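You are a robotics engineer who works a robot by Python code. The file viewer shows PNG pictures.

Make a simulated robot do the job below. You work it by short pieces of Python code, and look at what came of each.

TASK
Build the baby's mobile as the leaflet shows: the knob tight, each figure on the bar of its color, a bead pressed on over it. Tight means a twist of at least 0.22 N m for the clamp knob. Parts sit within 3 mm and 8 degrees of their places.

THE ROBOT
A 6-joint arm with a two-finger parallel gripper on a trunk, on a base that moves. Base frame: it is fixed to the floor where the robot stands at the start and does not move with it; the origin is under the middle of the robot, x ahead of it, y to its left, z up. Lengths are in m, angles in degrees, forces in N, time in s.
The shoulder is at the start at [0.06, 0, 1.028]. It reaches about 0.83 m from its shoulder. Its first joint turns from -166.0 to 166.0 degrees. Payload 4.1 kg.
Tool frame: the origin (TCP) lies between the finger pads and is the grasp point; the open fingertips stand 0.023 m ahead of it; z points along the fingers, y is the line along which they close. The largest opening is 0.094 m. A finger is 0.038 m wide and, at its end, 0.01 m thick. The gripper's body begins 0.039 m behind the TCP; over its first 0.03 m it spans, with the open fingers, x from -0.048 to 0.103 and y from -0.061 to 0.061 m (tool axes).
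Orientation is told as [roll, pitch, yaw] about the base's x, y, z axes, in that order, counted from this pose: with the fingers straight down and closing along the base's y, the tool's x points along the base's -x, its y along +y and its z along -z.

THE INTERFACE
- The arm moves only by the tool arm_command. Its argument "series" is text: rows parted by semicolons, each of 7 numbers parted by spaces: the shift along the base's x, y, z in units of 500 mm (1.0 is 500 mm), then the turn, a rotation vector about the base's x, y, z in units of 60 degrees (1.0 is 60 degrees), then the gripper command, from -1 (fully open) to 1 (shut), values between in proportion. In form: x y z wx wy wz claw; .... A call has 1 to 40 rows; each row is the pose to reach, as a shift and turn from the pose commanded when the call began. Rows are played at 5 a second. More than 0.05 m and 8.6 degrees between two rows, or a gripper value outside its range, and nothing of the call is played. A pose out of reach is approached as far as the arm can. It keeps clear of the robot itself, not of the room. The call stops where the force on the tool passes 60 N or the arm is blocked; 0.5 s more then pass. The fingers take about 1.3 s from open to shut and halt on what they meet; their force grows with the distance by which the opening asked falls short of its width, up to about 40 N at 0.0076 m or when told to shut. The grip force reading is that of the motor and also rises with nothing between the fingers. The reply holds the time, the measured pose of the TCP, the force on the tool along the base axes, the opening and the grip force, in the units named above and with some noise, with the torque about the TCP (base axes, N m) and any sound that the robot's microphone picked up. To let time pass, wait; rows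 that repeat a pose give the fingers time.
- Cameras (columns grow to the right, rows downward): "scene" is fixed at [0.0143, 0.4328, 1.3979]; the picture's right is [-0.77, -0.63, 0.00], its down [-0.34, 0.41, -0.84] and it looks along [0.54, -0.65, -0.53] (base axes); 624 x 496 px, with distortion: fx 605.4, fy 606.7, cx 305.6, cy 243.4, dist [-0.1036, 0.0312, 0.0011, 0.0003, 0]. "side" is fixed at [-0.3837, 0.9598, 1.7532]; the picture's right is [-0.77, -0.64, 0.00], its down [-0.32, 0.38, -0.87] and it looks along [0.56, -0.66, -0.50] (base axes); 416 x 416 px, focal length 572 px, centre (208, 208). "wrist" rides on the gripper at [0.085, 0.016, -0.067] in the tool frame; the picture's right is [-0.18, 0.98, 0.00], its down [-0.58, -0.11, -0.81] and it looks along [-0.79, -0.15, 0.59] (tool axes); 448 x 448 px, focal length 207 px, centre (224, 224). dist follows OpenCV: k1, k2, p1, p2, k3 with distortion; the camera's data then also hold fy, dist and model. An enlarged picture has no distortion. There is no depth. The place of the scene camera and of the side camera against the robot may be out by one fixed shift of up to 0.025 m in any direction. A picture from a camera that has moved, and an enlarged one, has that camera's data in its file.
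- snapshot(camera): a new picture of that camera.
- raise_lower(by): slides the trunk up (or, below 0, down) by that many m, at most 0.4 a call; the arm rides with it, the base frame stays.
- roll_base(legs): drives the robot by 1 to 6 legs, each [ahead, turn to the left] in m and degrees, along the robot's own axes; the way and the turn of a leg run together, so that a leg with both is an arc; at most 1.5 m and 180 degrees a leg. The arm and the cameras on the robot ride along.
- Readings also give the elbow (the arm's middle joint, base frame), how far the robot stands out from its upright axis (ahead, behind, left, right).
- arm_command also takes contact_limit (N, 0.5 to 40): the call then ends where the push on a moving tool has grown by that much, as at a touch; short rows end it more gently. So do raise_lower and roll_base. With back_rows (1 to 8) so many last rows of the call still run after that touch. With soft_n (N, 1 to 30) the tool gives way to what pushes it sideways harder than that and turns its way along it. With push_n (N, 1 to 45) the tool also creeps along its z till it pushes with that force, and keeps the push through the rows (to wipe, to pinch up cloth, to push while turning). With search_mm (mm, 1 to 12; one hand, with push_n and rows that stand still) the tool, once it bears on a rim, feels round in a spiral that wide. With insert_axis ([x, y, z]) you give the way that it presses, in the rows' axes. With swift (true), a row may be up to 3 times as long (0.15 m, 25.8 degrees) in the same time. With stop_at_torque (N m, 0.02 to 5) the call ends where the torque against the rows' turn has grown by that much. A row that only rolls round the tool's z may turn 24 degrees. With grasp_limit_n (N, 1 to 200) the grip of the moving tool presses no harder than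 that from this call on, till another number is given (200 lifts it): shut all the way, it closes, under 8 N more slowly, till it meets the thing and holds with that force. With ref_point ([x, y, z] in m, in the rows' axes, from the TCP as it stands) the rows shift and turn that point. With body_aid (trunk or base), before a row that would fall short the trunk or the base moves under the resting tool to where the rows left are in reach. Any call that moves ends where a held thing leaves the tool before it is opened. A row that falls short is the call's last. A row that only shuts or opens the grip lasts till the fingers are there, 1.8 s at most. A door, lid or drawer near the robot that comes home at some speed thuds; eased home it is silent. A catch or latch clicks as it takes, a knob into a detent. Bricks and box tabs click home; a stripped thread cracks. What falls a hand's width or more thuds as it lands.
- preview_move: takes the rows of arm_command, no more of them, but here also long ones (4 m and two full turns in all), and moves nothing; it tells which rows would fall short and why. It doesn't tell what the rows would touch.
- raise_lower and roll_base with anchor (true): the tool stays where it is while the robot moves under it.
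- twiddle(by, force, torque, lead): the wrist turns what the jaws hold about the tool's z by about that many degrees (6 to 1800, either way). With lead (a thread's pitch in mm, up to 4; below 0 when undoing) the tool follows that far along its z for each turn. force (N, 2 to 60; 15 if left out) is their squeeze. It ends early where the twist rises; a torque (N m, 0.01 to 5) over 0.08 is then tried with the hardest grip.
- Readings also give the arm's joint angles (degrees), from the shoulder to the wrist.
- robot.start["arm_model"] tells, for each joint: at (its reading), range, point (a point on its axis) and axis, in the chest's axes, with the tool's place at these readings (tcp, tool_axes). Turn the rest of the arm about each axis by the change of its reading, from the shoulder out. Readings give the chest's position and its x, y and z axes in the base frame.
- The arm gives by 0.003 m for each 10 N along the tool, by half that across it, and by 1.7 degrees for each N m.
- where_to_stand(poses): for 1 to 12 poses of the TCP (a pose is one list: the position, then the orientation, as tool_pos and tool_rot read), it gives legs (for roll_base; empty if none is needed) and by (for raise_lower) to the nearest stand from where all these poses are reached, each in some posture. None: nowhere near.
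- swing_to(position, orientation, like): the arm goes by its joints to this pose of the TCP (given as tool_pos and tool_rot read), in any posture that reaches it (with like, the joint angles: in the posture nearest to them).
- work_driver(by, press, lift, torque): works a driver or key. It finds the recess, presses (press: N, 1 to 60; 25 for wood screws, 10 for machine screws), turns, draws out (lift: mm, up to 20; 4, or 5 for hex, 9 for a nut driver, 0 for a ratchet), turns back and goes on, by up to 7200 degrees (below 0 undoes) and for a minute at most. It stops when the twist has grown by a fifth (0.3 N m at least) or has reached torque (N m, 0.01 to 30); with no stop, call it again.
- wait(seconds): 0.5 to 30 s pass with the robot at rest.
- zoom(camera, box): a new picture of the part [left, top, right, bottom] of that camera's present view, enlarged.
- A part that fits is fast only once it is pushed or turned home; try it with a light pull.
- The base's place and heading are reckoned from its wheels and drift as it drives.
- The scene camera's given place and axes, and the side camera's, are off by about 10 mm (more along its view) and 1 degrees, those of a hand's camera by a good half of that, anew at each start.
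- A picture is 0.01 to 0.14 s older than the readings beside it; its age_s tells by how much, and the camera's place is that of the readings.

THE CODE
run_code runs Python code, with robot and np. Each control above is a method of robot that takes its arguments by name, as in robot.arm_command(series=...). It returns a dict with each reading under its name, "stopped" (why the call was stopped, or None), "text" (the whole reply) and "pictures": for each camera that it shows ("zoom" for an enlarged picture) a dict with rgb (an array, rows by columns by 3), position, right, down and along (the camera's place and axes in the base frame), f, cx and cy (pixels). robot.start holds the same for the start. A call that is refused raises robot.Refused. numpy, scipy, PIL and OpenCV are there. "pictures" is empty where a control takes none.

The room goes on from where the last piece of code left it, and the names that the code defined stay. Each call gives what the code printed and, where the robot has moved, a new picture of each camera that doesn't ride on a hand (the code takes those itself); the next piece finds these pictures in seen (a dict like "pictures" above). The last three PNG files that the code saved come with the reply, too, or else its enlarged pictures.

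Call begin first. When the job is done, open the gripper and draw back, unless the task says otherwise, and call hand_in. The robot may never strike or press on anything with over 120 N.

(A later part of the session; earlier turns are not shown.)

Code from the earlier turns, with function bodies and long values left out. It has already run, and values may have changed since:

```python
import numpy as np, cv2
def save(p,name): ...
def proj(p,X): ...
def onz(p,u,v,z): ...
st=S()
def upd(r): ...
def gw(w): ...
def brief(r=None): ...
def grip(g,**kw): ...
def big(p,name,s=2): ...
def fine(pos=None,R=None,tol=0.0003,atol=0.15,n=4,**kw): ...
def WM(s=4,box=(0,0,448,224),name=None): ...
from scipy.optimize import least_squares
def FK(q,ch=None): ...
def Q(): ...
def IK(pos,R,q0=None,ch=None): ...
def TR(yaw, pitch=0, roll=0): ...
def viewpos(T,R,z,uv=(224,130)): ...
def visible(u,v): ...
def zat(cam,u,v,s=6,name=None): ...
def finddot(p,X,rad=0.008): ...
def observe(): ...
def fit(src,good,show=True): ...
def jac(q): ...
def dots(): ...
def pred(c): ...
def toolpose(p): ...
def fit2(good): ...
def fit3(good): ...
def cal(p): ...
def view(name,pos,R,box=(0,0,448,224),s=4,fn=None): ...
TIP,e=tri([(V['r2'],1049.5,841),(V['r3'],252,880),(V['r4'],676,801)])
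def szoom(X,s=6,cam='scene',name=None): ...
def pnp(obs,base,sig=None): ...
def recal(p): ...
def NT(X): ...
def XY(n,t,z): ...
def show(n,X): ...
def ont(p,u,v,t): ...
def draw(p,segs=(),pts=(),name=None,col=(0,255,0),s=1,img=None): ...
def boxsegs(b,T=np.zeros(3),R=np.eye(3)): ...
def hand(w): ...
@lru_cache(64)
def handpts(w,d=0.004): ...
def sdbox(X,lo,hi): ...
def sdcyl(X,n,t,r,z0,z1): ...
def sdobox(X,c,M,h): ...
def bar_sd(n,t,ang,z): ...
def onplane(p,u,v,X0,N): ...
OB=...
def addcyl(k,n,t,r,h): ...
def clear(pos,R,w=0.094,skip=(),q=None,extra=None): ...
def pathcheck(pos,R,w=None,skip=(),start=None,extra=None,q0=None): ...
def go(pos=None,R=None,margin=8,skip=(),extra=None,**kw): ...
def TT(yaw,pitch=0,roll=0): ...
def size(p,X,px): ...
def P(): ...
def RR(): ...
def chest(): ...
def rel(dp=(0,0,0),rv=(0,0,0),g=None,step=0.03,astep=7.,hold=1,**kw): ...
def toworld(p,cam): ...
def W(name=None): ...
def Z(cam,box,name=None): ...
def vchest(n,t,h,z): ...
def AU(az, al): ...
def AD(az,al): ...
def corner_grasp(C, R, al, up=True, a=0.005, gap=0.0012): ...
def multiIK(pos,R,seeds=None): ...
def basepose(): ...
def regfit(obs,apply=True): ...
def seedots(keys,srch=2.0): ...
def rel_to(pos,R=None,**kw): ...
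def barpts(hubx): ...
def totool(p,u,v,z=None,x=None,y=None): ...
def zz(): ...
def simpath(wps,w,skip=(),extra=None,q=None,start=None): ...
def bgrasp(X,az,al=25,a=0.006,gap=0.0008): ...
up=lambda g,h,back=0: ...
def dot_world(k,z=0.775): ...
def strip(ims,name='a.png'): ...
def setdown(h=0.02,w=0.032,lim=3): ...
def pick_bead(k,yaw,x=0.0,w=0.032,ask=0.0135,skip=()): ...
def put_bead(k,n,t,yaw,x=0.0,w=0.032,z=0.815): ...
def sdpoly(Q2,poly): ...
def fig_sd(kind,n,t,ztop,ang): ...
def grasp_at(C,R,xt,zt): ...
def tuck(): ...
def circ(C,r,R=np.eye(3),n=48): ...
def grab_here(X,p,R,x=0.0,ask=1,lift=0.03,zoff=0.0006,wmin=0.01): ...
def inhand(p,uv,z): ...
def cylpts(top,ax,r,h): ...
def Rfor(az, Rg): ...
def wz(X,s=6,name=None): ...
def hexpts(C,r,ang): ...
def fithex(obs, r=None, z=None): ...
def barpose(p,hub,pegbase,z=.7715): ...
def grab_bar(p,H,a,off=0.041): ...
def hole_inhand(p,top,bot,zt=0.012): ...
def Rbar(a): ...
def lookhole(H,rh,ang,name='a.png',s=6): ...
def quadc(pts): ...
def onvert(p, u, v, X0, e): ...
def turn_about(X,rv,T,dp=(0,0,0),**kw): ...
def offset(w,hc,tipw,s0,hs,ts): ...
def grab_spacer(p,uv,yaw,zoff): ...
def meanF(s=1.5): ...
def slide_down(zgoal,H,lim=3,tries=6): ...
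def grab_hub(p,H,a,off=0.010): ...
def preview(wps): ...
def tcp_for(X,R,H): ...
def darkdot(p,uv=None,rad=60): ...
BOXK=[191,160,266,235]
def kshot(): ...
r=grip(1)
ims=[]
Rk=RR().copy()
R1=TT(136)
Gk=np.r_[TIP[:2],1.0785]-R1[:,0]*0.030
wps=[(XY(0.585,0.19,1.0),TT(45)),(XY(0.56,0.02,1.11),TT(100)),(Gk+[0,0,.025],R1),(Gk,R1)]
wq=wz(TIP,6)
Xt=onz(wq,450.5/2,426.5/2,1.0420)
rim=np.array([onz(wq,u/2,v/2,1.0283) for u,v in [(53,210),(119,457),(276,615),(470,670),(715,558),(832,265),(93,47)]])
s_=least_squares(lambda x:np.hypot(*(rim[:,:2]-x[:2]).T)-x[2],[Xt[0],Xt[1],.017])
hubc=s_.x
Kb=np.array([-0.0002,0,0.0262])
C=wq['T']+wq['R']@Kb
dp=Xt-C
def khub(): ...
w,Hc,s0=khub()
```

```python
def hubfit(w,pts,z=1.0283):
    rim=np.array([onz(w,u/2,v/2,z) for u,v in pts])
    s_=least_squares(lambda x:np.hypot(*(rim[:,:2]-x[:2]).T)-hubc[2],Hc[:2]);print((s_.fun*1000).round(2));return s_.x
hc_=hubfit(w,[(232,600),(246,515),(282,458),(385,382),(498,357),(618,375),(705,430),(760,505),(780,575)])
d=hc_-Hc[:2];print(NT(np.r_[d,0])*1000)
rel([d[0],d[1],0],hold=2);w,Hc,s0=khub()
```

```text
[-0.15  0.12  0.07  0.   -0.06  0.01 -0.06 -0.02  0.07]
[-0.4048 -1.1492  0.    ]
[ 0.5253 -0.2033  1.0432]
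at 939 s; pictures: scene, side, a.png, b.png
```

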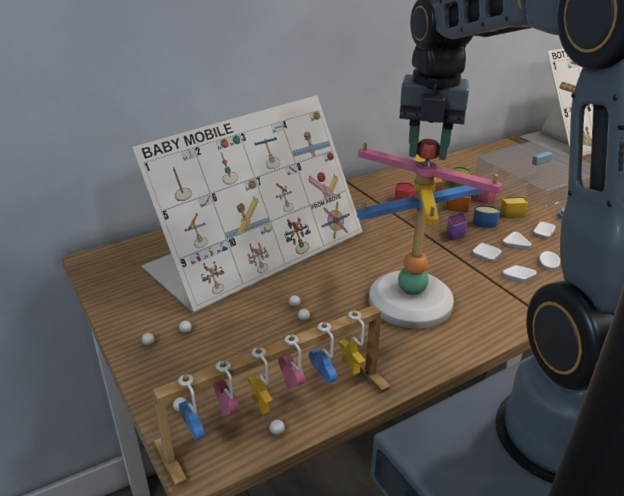

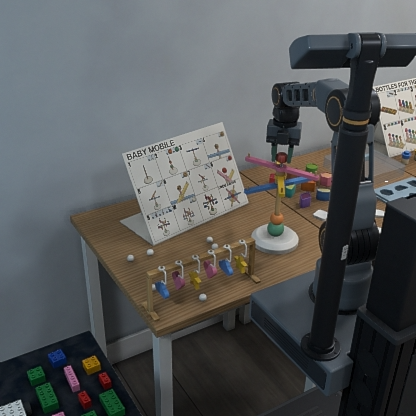

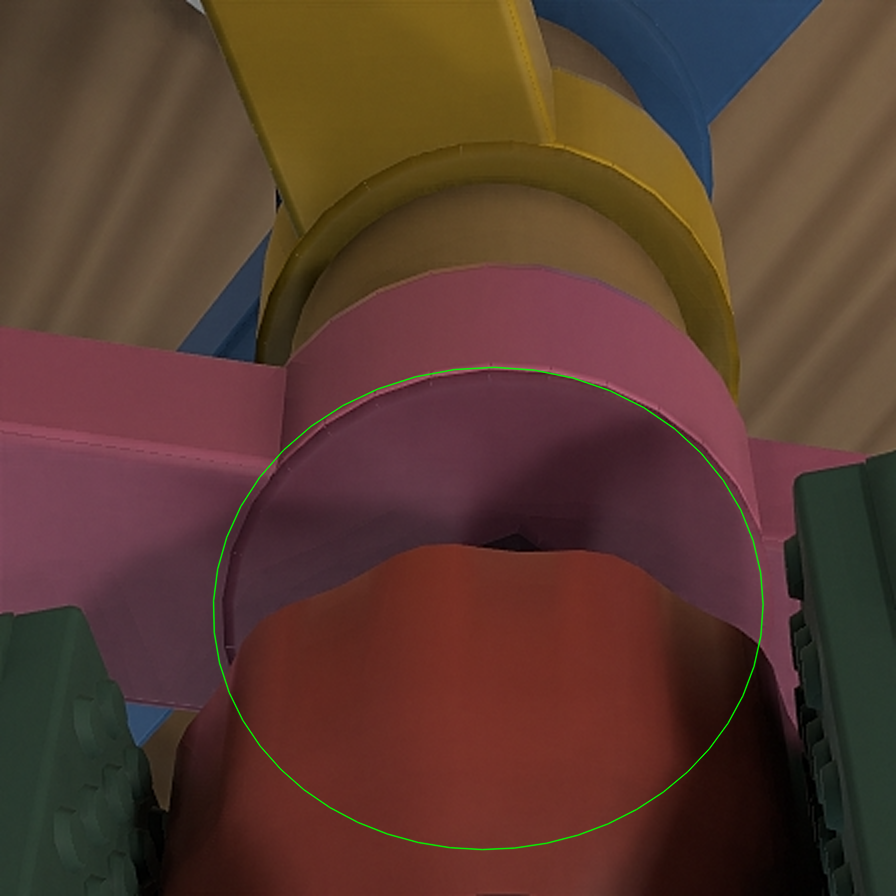

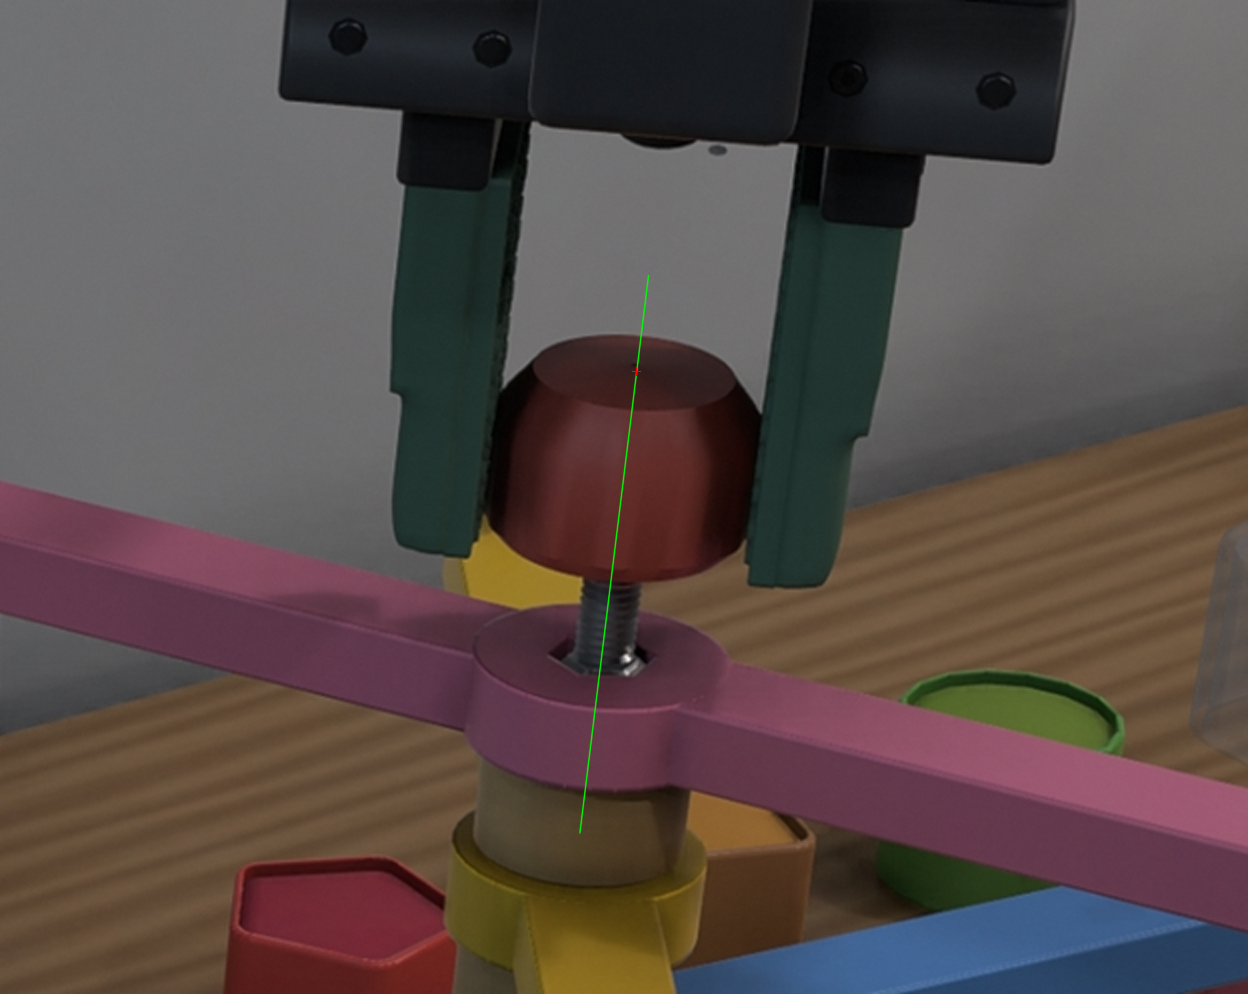

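```python
F0=meanF(1);print(F0)
r=rel([0,0,-0.014],step=0.001,contact_limit=3.5,hold=1);brief();print(meanF(1.0))
w,Hc,s0=khub()
```

```text
[ 0.0208 -0.0294 -0.35  ]
t=942.9 pos=[0.4319, -0.3763, 1.0571] rot=[0.0, 0.2, 115.1] F=[-1.5, -0.2, -0.7] T=[-0.04, -0.02, -0.01] w=0.0339 gf=40.1 J=[12.9, 6.6, 0.0, 104.6, -0.1, 68.7, -149.2] STOPPED: stopped in row 13: the force on the tool changed by as much as was asked; the commanded pose now lies on the row's line, as far along as the tool got | joints allow a turn about the tool's z of: [320.0, -20.0] | stops so far: 1 | stopped in row 13: the force on the tool changed by as much as was asked; the commanded pose now lies on the row's line, as far along as the tool got
[-1.3194 -0.4061 -0.4   ]
[ 0.5239 -0.2035  1.0312]
at 944 s; pictures: scene, side, a.png, b.png
```

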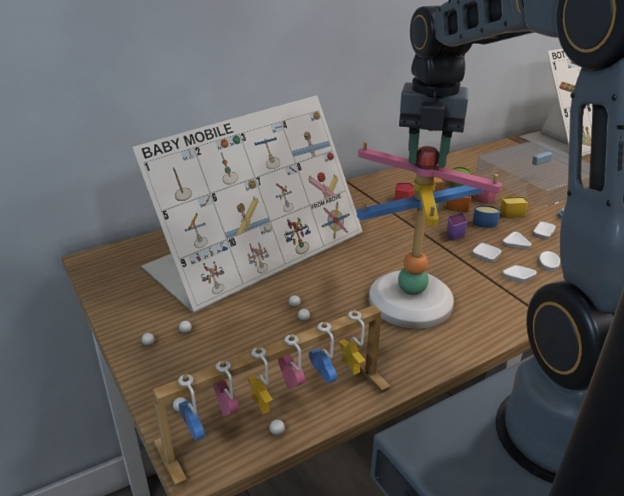

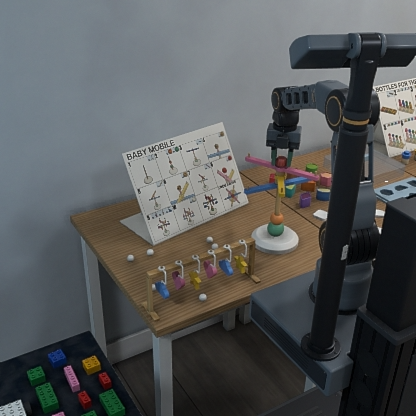

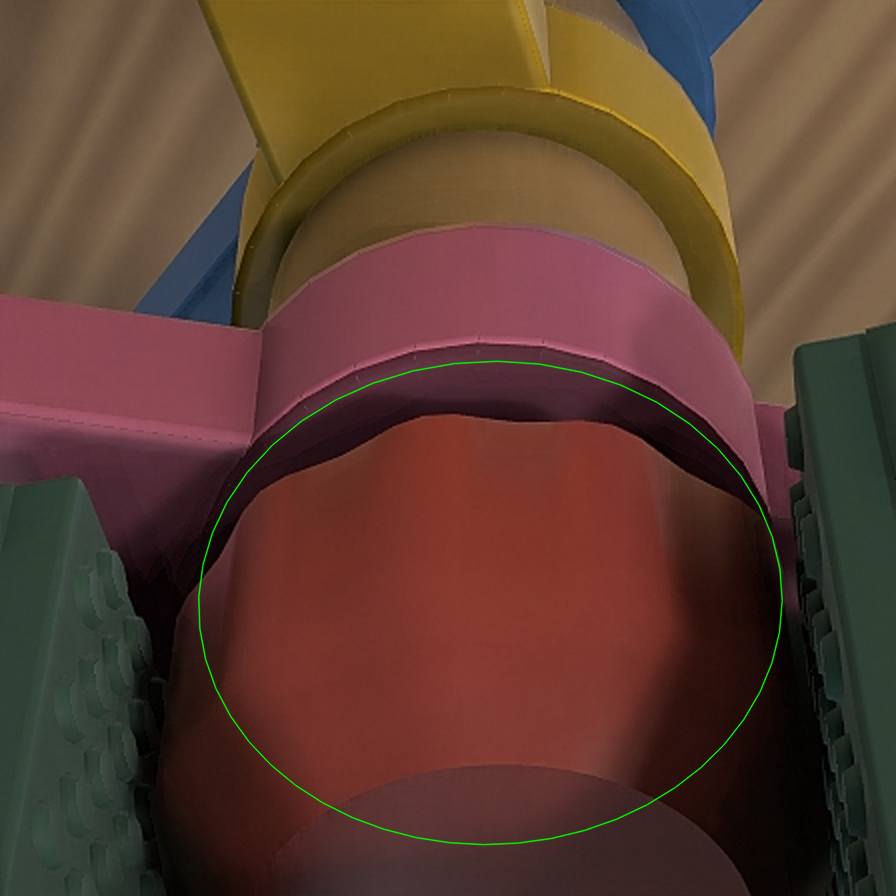

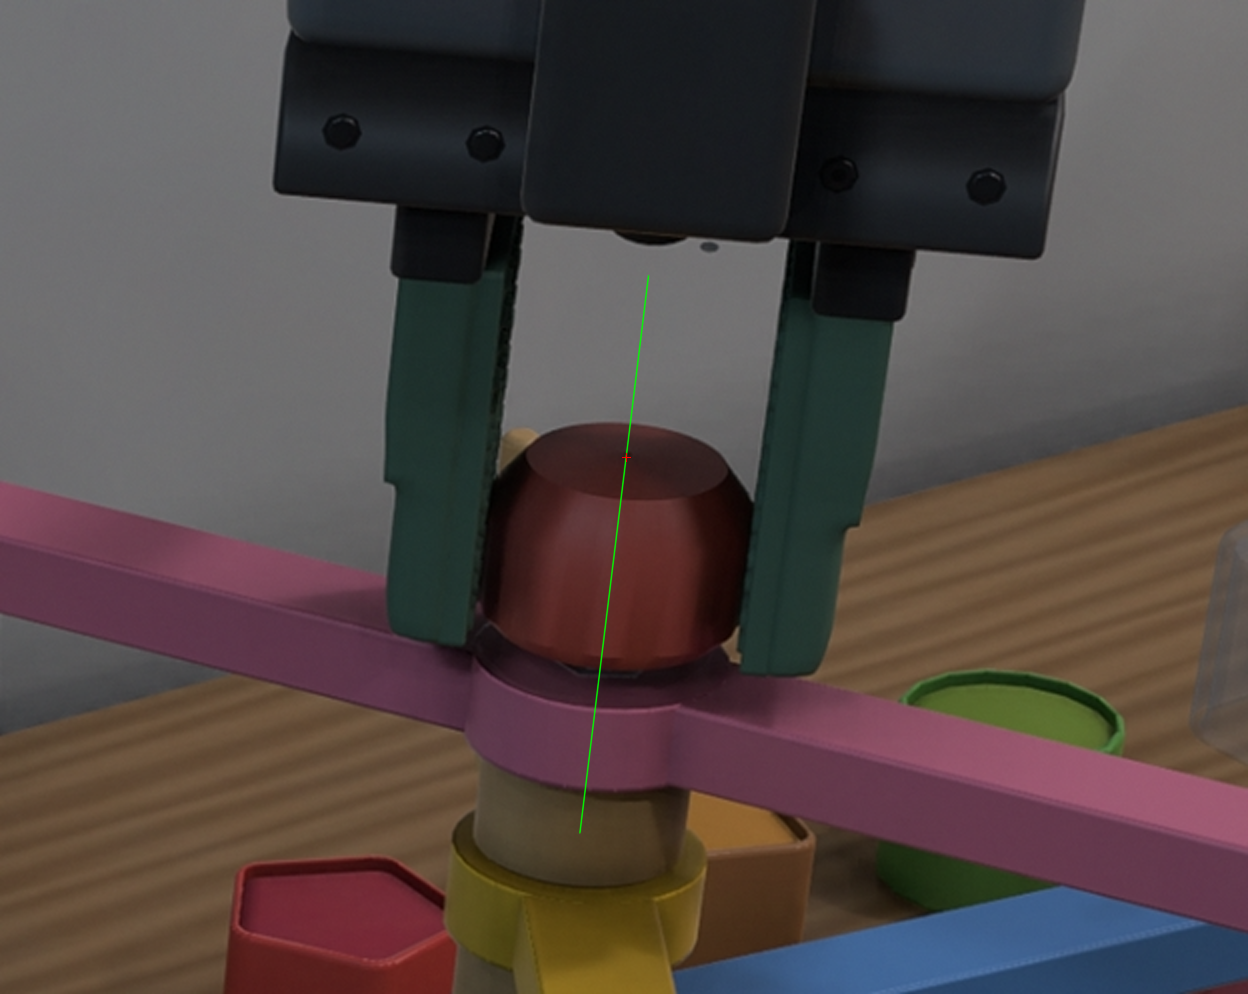

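```python
def FT(s=0.8):
    r=upd(robot.wait(seconds=s));return np.array(r['mean force']),np.array(r['wrist_torque'])
def knobgap():
    s0=szoom(TIP+[0,0,.0]);return s0['rgb'][130:400,190:440]
rel([-0.0003,-0.0001,0],hold=1);print(FT())
ims=[knobgap()]
for i in range(4):
    r=rel([0,0,-0.00125*72/360],[0,0,-72],astep=8,hold=1,push_n=3,stop_at_torque=0.12)
    brief();ims.append(knobgap())
    if r['stopped']: break
strip(ims)
```

```text
(array([-1.41, -0.21, -0.21]), array([ 0.04,  0.03, -0.02]))
t=947.5 pos=[0.4324, -0.3764, 1.0569] rot=[0.0, 0.3, 43.3] F=[1.5, -1.7, 3.3] T=[0.01, 0.03, 0.02] w=0.0339 gf=40.0 J=[12.8, 6.8, 0.0, 104.4, -0.3, 68.9, -77.0] | joints allow a turn about the tool's z of: [250.0, -90.0] | stops so far: 1
t=949.7 pos=[0.4324, -0.3768, 1.0566] rot=[-0.1, 0.2, -28.7] F=[1.7, -2.7, 2.7] T=[0.05, 0.02, 0.0] w=0.0339 gf=40.2 J=[12.9, 6.9, 0.0, 104.3, -0.1, 69.0, -5.2] | joints allow a turn about the tool's z of: [170.0, -160.0] | stops so far: 1
t=951.9 pos=[0.4335, -0.3785, 1.0574] rot=[0.0, 0.1, -100.6] F=[1.3, -1.9, 3.6] T=[-0.01, 0.06, 0.05] w=0.0339 gf=39.8 J=[13.1, 6.8, 0.0, 104.4, 0.2, 68.9, 66.4] | joints allow a turn about the tool's z of: [100.0, -230.0] | stops so far: 1
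t=954.1 pos=[0.4332, -0.3781, 1.0571] rot=[0.1, 0.2, -172.7] F=[-2.3, -1.6, 2.6] T=[0.0, 0.04, 0.04] w=0.0339 gf=40.0 J=[13.1, 6.7, 0.0, 104.6, 0.1, 68.6, 138.6] | joints allow a turn about the tool's z of: [30.0, -310.0] | stops so far: 1
at 954 s; pictures: scene, side, a.png
```

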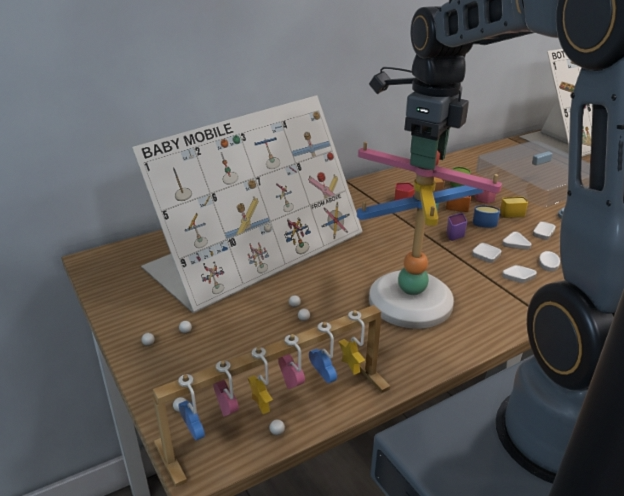

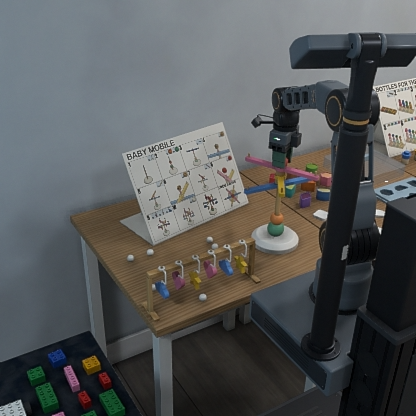

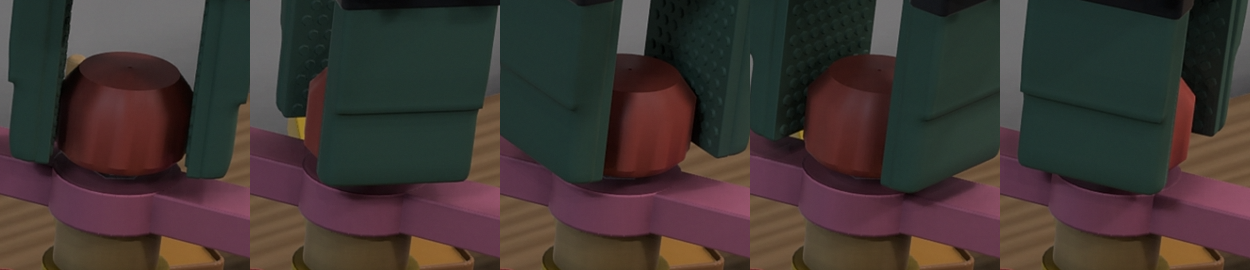

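```python
rel([0,0,0.0007],hold=1);print(FT(0.5))
grip(gw(0.043));rel([0,0,0],[0,0,144],astep=15,hold=0);rel([0,0,0],[0,0,144],astep=15,hold=2);brief()
ims=[];ak=kshot();w,Hc,s0=khub()
```

```text
(array([-2.18, -1.75,  0.22]), array([ 0.  , -0.05,  0.05]))
t=961.2 pos=[0.4323, -0.3769, 1.0575] rot=[-0.2, 0.3, 115.5] F=[-0.21, -0.01, -0.21] T=[0.02, 0.0, 0.03] w=0.043 gf=0.0 J=[13.0, 6.6, 0.0, 104.9, 0.0, 68.3, -149.6] | joints allow a turn about the tool's z of: [320.0, -20.0] | stops so far: 1
[224.7 247.6] [-0.64 -0.46  1.6 ] [  13.     6.6  104.9    0.    68.3 -149.6]
[ 0.5234 -0.2035  1.0309]
at 961 s; pictures: scene, side, a.png, b.png
```

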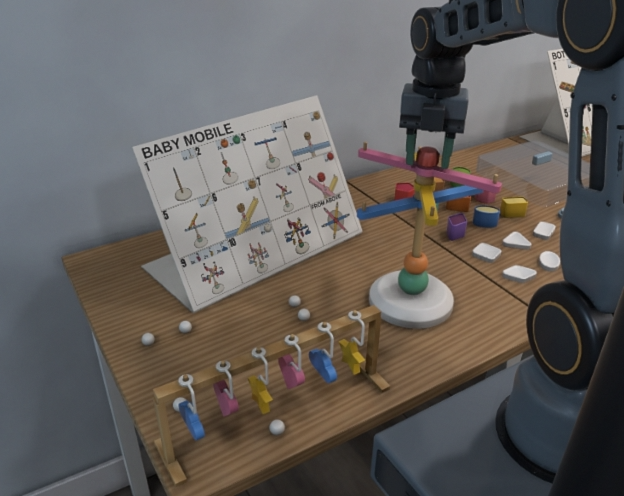

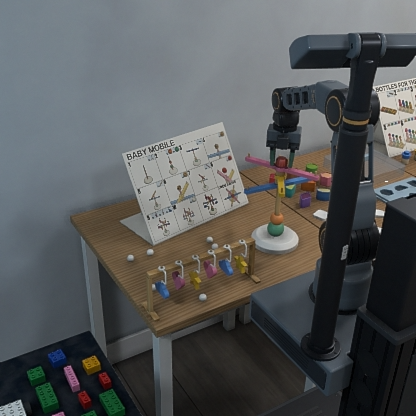

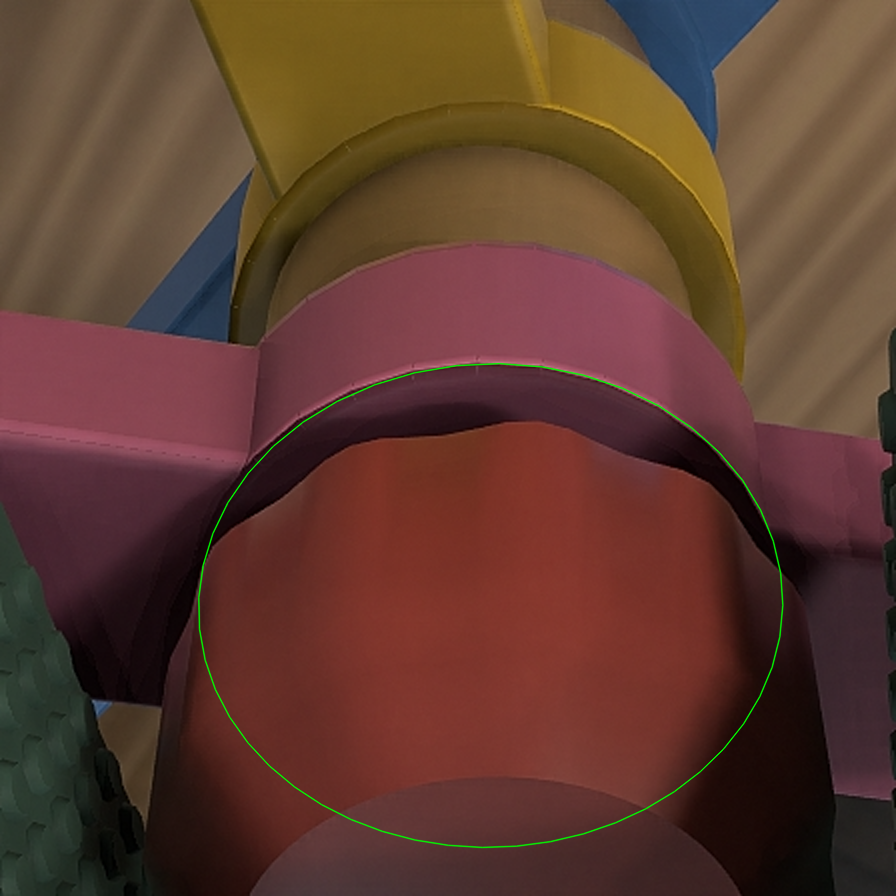

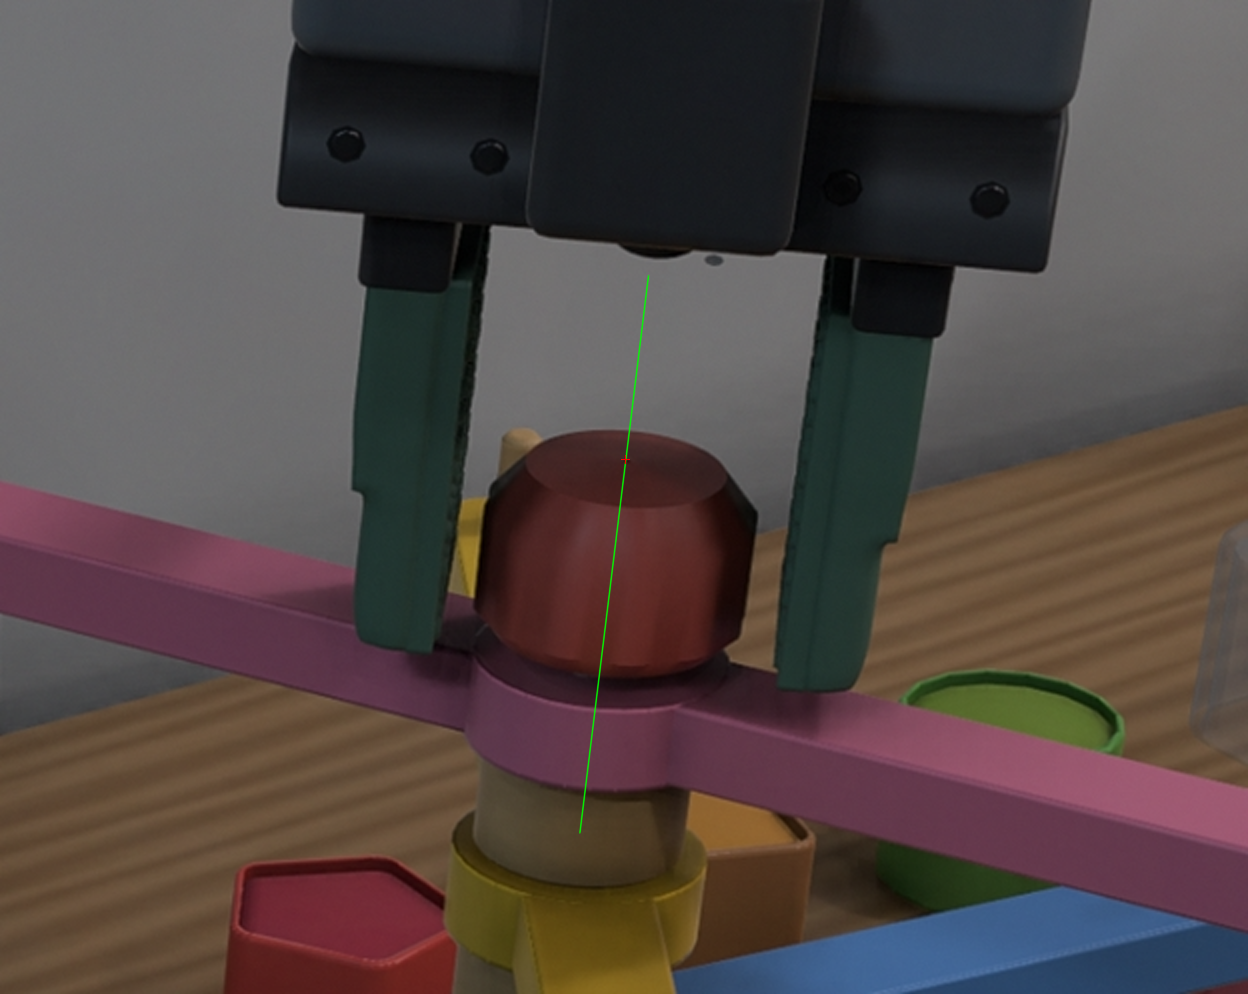

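```python
def barview():
    return szoom(TIP-[0,0,.03],3)['rgb']
bv0=barview()
def stroke(total=288,lim=0.10,push=3):
    r=grip(1);print('grip',r['width'],FT(0.6));done=0
    while done<total:
        j0=Q()[5];r=rel([0,0,-0.00125*72/360],[0,0,-72],astep=5,hold=1,push_n=push,stop_at_torque=lim)
        print(round(Q()[5]-j0),r['tool_pos'],r['contact_force'],r['wrist_torque'],r['stopped'],[l for l in r['text'].split('\n') if 'sound' in l or 'click' in l or 'crack' in l]);done+=72
        if r['stopped']: return True
    return False
def windback():
    rel([0,0,0.0007],hold=1);grip(gw(0.043));a=Q()[5]+150
    rel([0,0,0],[0,0,a/2],astep=15,hold=0);rel([0,0,0],[0,0,a/2],astep=15,hold=2)
rel(-RR()[:,0]*0.0004-RR()[:,1]*0.0002,hold=1)
hit=stroke()
if not hit:
    windback();ims=[];kshot();g1=knobgap()
    hit=stroke()
print(hit);strip([bv0,barview()]);brief()
```

```text
grip 0.0347 (array([ 0.49, -0.23, -0.09]), array([ 0.01, -0.02, -0.01]))
72 [0.4329, -0.3769, 1.0571] [0.4, -0.3, 3.3] [0.03, 0.01, 0.02] None []
72 [0.434, -0.3769, 1.055] [2.4, -3.8, 4.0] [0.04, 0.05, 0.03] None []
72 [0.4337, -0.3771, 1.0547] [3.1, -2.5, 2.3] [0.02, 0.03, 0.02] None []
72 [0.4342, -0.3765, 1.0559] [0.8, -0.6, 2.3] [0.02, 0.07, 0.03] None []
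[234.8 249.3] [-1.01  0.32  1.6 ] [  12.8    6.7  104.9   -0.2   68.1 -149.6]
grip 0.0343 (array([-1.44, -0.86, -0.24]), array([-0.02,  0.  ,  0.01]))
72 [0.434, -0.3776, 1.0562] [0.2, -0.4, 2.9] [0.03, 0.04, 0.08] None []
72 [0.4334, -0.3769, 1.0547] [0.9, -2.3, 1.6] [0.03, -0.05, 0.05] None []
72 [0.4328, -0.3768, 1.0545] [0.1, -3.3, 2.8] [0.02, 0.01, 0.03] None []
72 [0.4324, -0.3766, 1.0542] [-2.5, -2.0, 1.6] [0.05, -0.02, 0.02] None []
False
t=999.5 pos=[0.4324, -0.3766, 1.0542] rot=[0.1, 0.1, -172.3] F=[-2.5, -2.0, 1.6] T=[0.05, -0.02, 0.02] w=0.0343 gf=40.1 J=[13.0, 6.9, 0.0, 105.0, 0.1, 68.1, 138.3] | joints allow a turn about the tool's z of: [30.0, -310.0] | stops so far: 1
at 1000 s; pictures: scene, side, a.png
```

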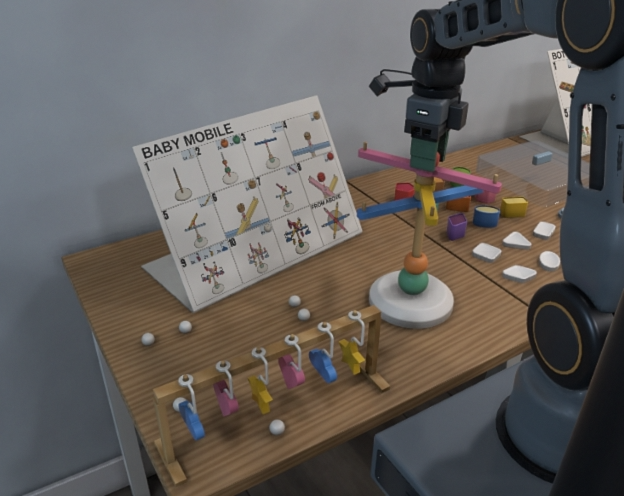

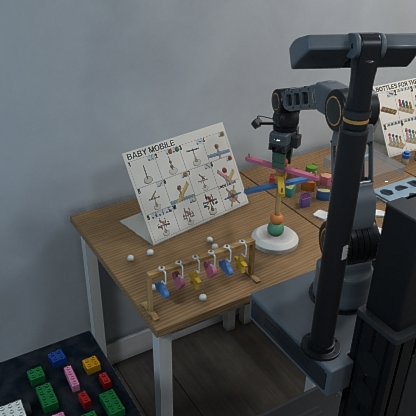

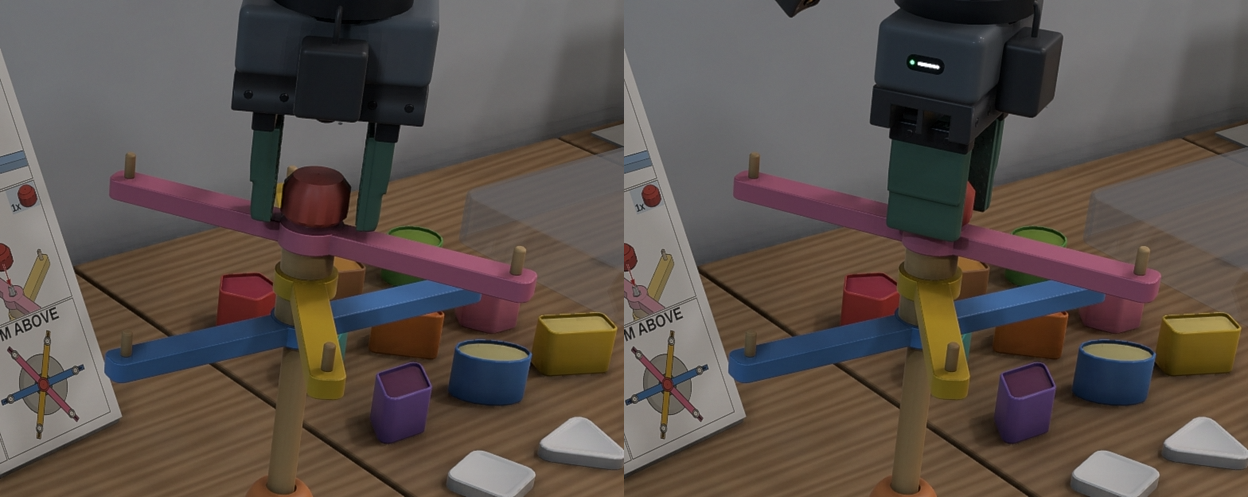

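```python
windback();ims=[];kshot();w,Hc,s0=khub();brief()
```

```text
[231.6 266.9] [-3.1  -0.32  1.6 ] [  13.     6.9  105.1    0.    67.8 -150. ]
[ 0.5245 -0.2032  1.0268]
t=1006.6 pos=[0.4335, -0.3774, 1.0537] rot=[-0.1, 0.2, 116.0] F=[0.2, 0.06, -0.19] T=[0.0, -0.01, -0.02] w=0.043 gf=0.1 J=[13.0, 6.9, 0.0, 105.1, 0.0, 67.8, -150.0] | joints allow a turn about the tool's z of: [320.0, -20.0] | stops so far: 1
at 1007 s; pictures: scene, side, a.png, b.png
```

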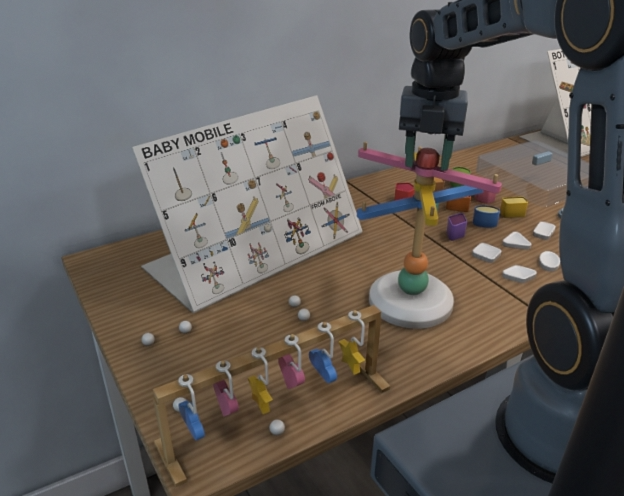

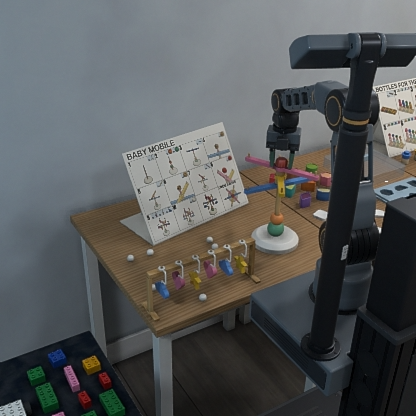

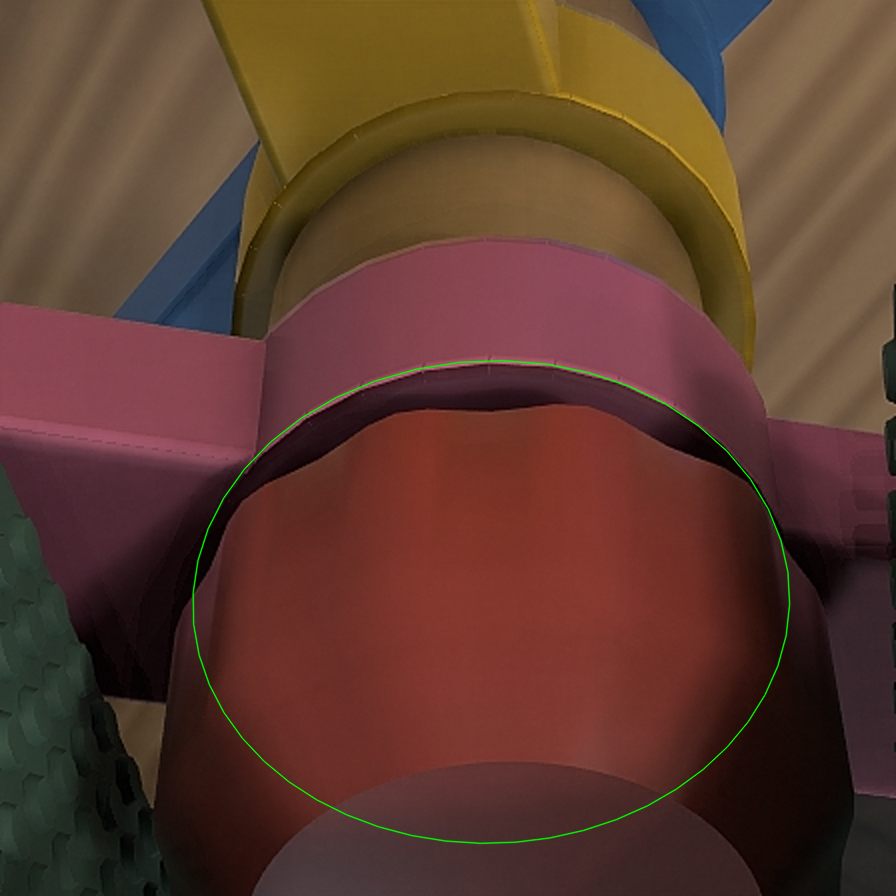

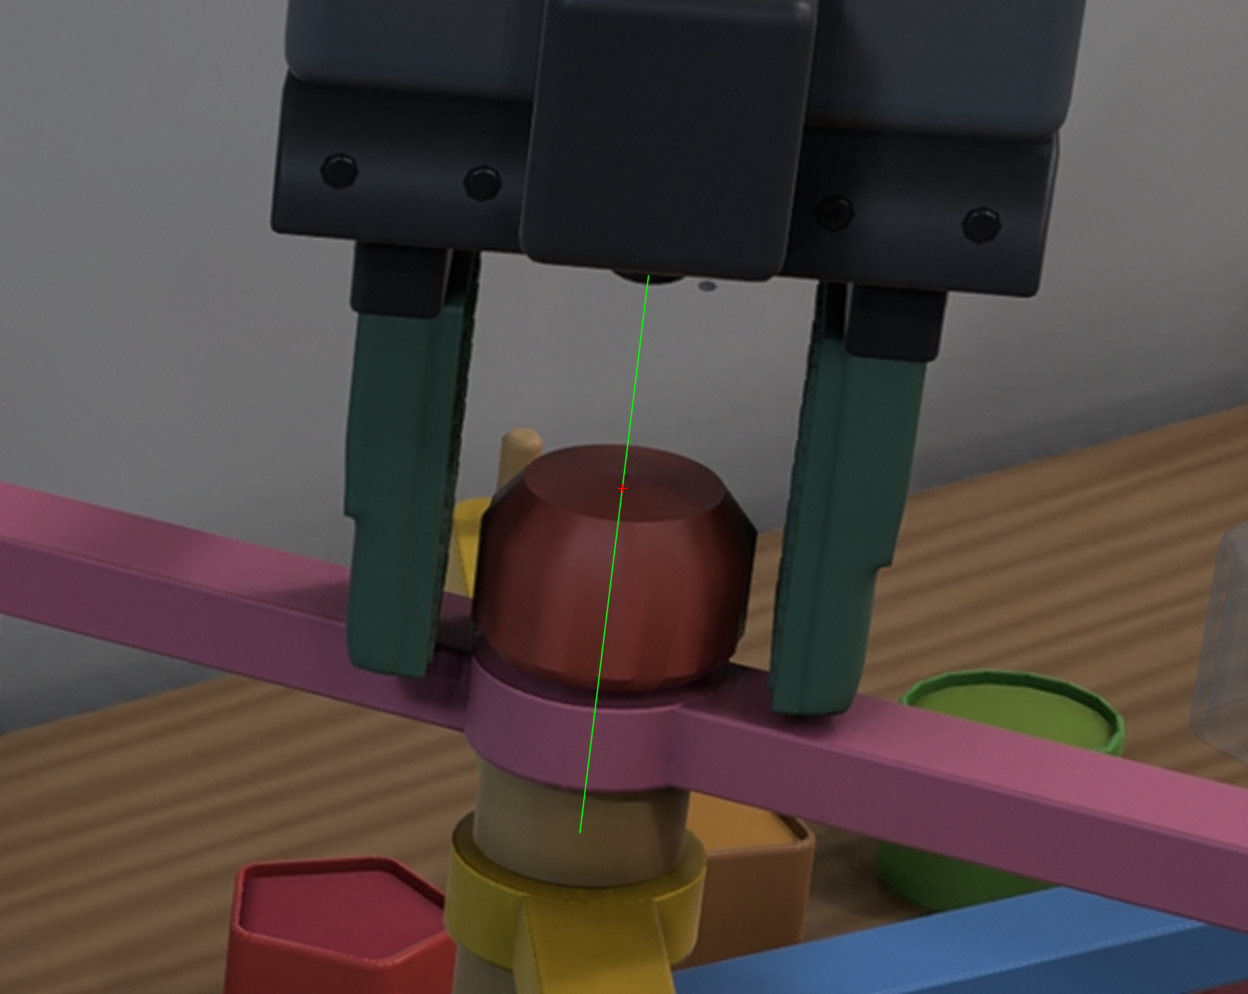

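```python
rel([0,0,0.003],hold=2);ims=[];kshot()
hit=stroke()
if not hit:
    windback();rel([0,0,0.0007],hold=1);kshot()
    hit=stroke()
print(hit);strip([bv0,barview()]);brief()
```

```text
[231.7 239.2] [0.24 0.28 1.6 ] [  13.     6.8  104.7    0.    68.3 -150. ]
grip 0.0345 (array([-0.27, -0.25,  0.2 ]), array([-0.02, -0.02, -0.01]))
72 [0.4329, -0.3776, 1.0557] [-0.8, -0.9, 3.1] [0.01, 0.04, 0.03] None []
72 [0.4342, -0.3771, 1.0555] [0.4, -1.7, 3.5] [0.04, 0.02, -0.01] None []
72 [0.4343, -0.3771, 1.0552] [-0.3, 0.1, 3.2] [0.02, 0.01, 0.01] None []
72 [0.4344, -0.3772, 1.055] [0.2, -0.1, 3.7] [0.04, 0.03, 0.02] None []
[228.9 230.8] [1.26 0.23 1.6 ] [  12.8    6.6  105.2   -0.1   67.9 -149.6]
grip 0.0347 (array([-1.22, -0.65,  0.09]), array([-0.01,  0.03,  0.01]))
72 [0.4343, -0.3764, 1.0556] [1.8, 1.4, 3.4] [-0.01, 0.02, 0.07] None []
72 [0.4339, -0.3773, 1.0538] [2.2, -3.1, 3.9] [0.05, 0.0, 0.04] None []
72 [0.4325, -0.3779, 1.053] [0.1, -4.3, 2.8] [0.07, 0.0, 0.08] None []
44 [0.4306, -0.3771, 1.0542] [-0.5, -0.7, 0.1] [-0.07, 0.0, -0.08] stopped in row 11: the torque grew by the amount asked; the commanded pose is now the measured one []
True
t=1048.0 pos=[0.4306, -0.3771, 1.0542] rot=[-0.2, 0.2, -144.7] F=[-0.5, -0.7, 0.1] T=[-0.07, 0.0, -0.08] w=0.0347 gf=40.3 J=[13.2, 6.7, 0.0, 105.1, 0.3, 68.2, 110.2] STOPPED: stopped in row 11: the torque grew by the amount asked; the commanded pose is now the measured one | joints allow a turn about the tool's z of: [60.0, -280.0] | stops so far: 1 | stopped in row 11: the torque grew by the amount asked; the commanded pose is now the measured one
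at 1048 s; pictures: scene, side, a.png
```

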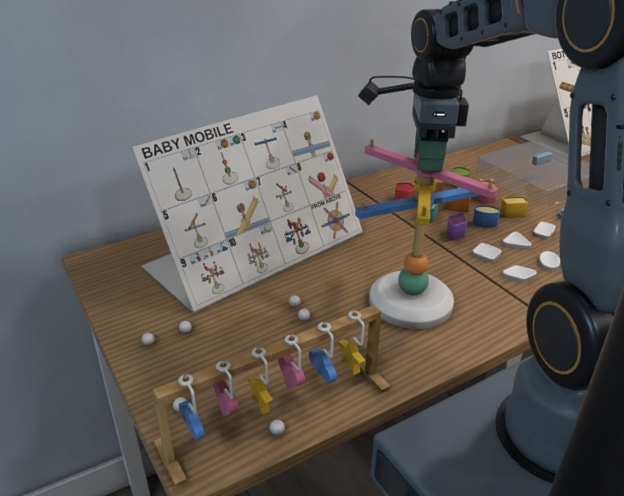

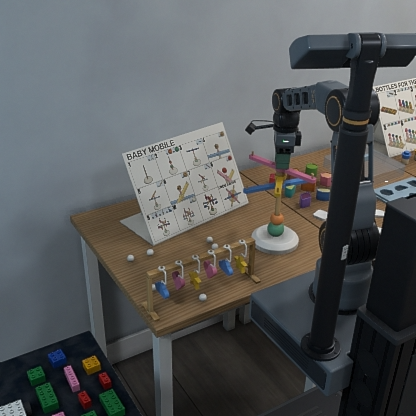

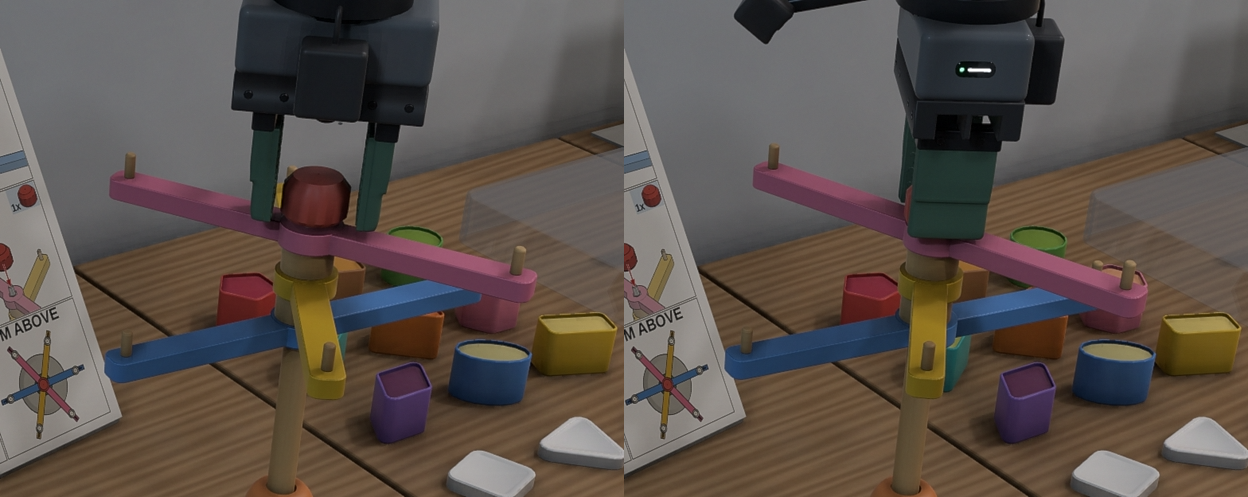

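```python
sv=szoom(TIP-[0,0,.03],3);C0=np.r_[TIP[:2],0]
def azr(p,uv,z):
    d=NT(onz(p,*uv,z)-C0);return round(np.degrees(np.arctan2(d[1],d[0])),1),round(np.hypot(*d[:2]),4)
ZP={'blue':0.972+.0143,'yellow':1.0+.0143,'pink':1.0283+.0143}
for k,a,b in [('blue',(127,335),(123,333)),('pink',(130,156),(149,147)),('pink',(520,250),(506,263)),('yellow',(330,346),(305,344))]:
    print(k,azr(sv,a,ZP[k]-.001),azr(sv,b,ZP[k]-.001))
draw(sv,s=2,name='a.png');sb=szoom(np.r_[TIP[:2],.79],4);save(sb,'b.png')
w=cal(W());draw(w,s=2,name='c.png')
```

```text
blue (np.float64(83.8), np.float64(0.11)) (np.float64(82.3), np.float64(0.1109))
pink (np.float64(26.3), np.float64(0.1102)) (np.float64(17.1), np.float64(0.1088))
pink (np.float64(-153.4), np.float64(0.11)) (np.float64(-163.0), np.float64(0.1103))
yellow (np.float64(144.8), np.float64(0.1087)) (np.float64(138.5), np.float64(0.1083))
at 1048 s; pictures: a.png, b.png, c.png
```

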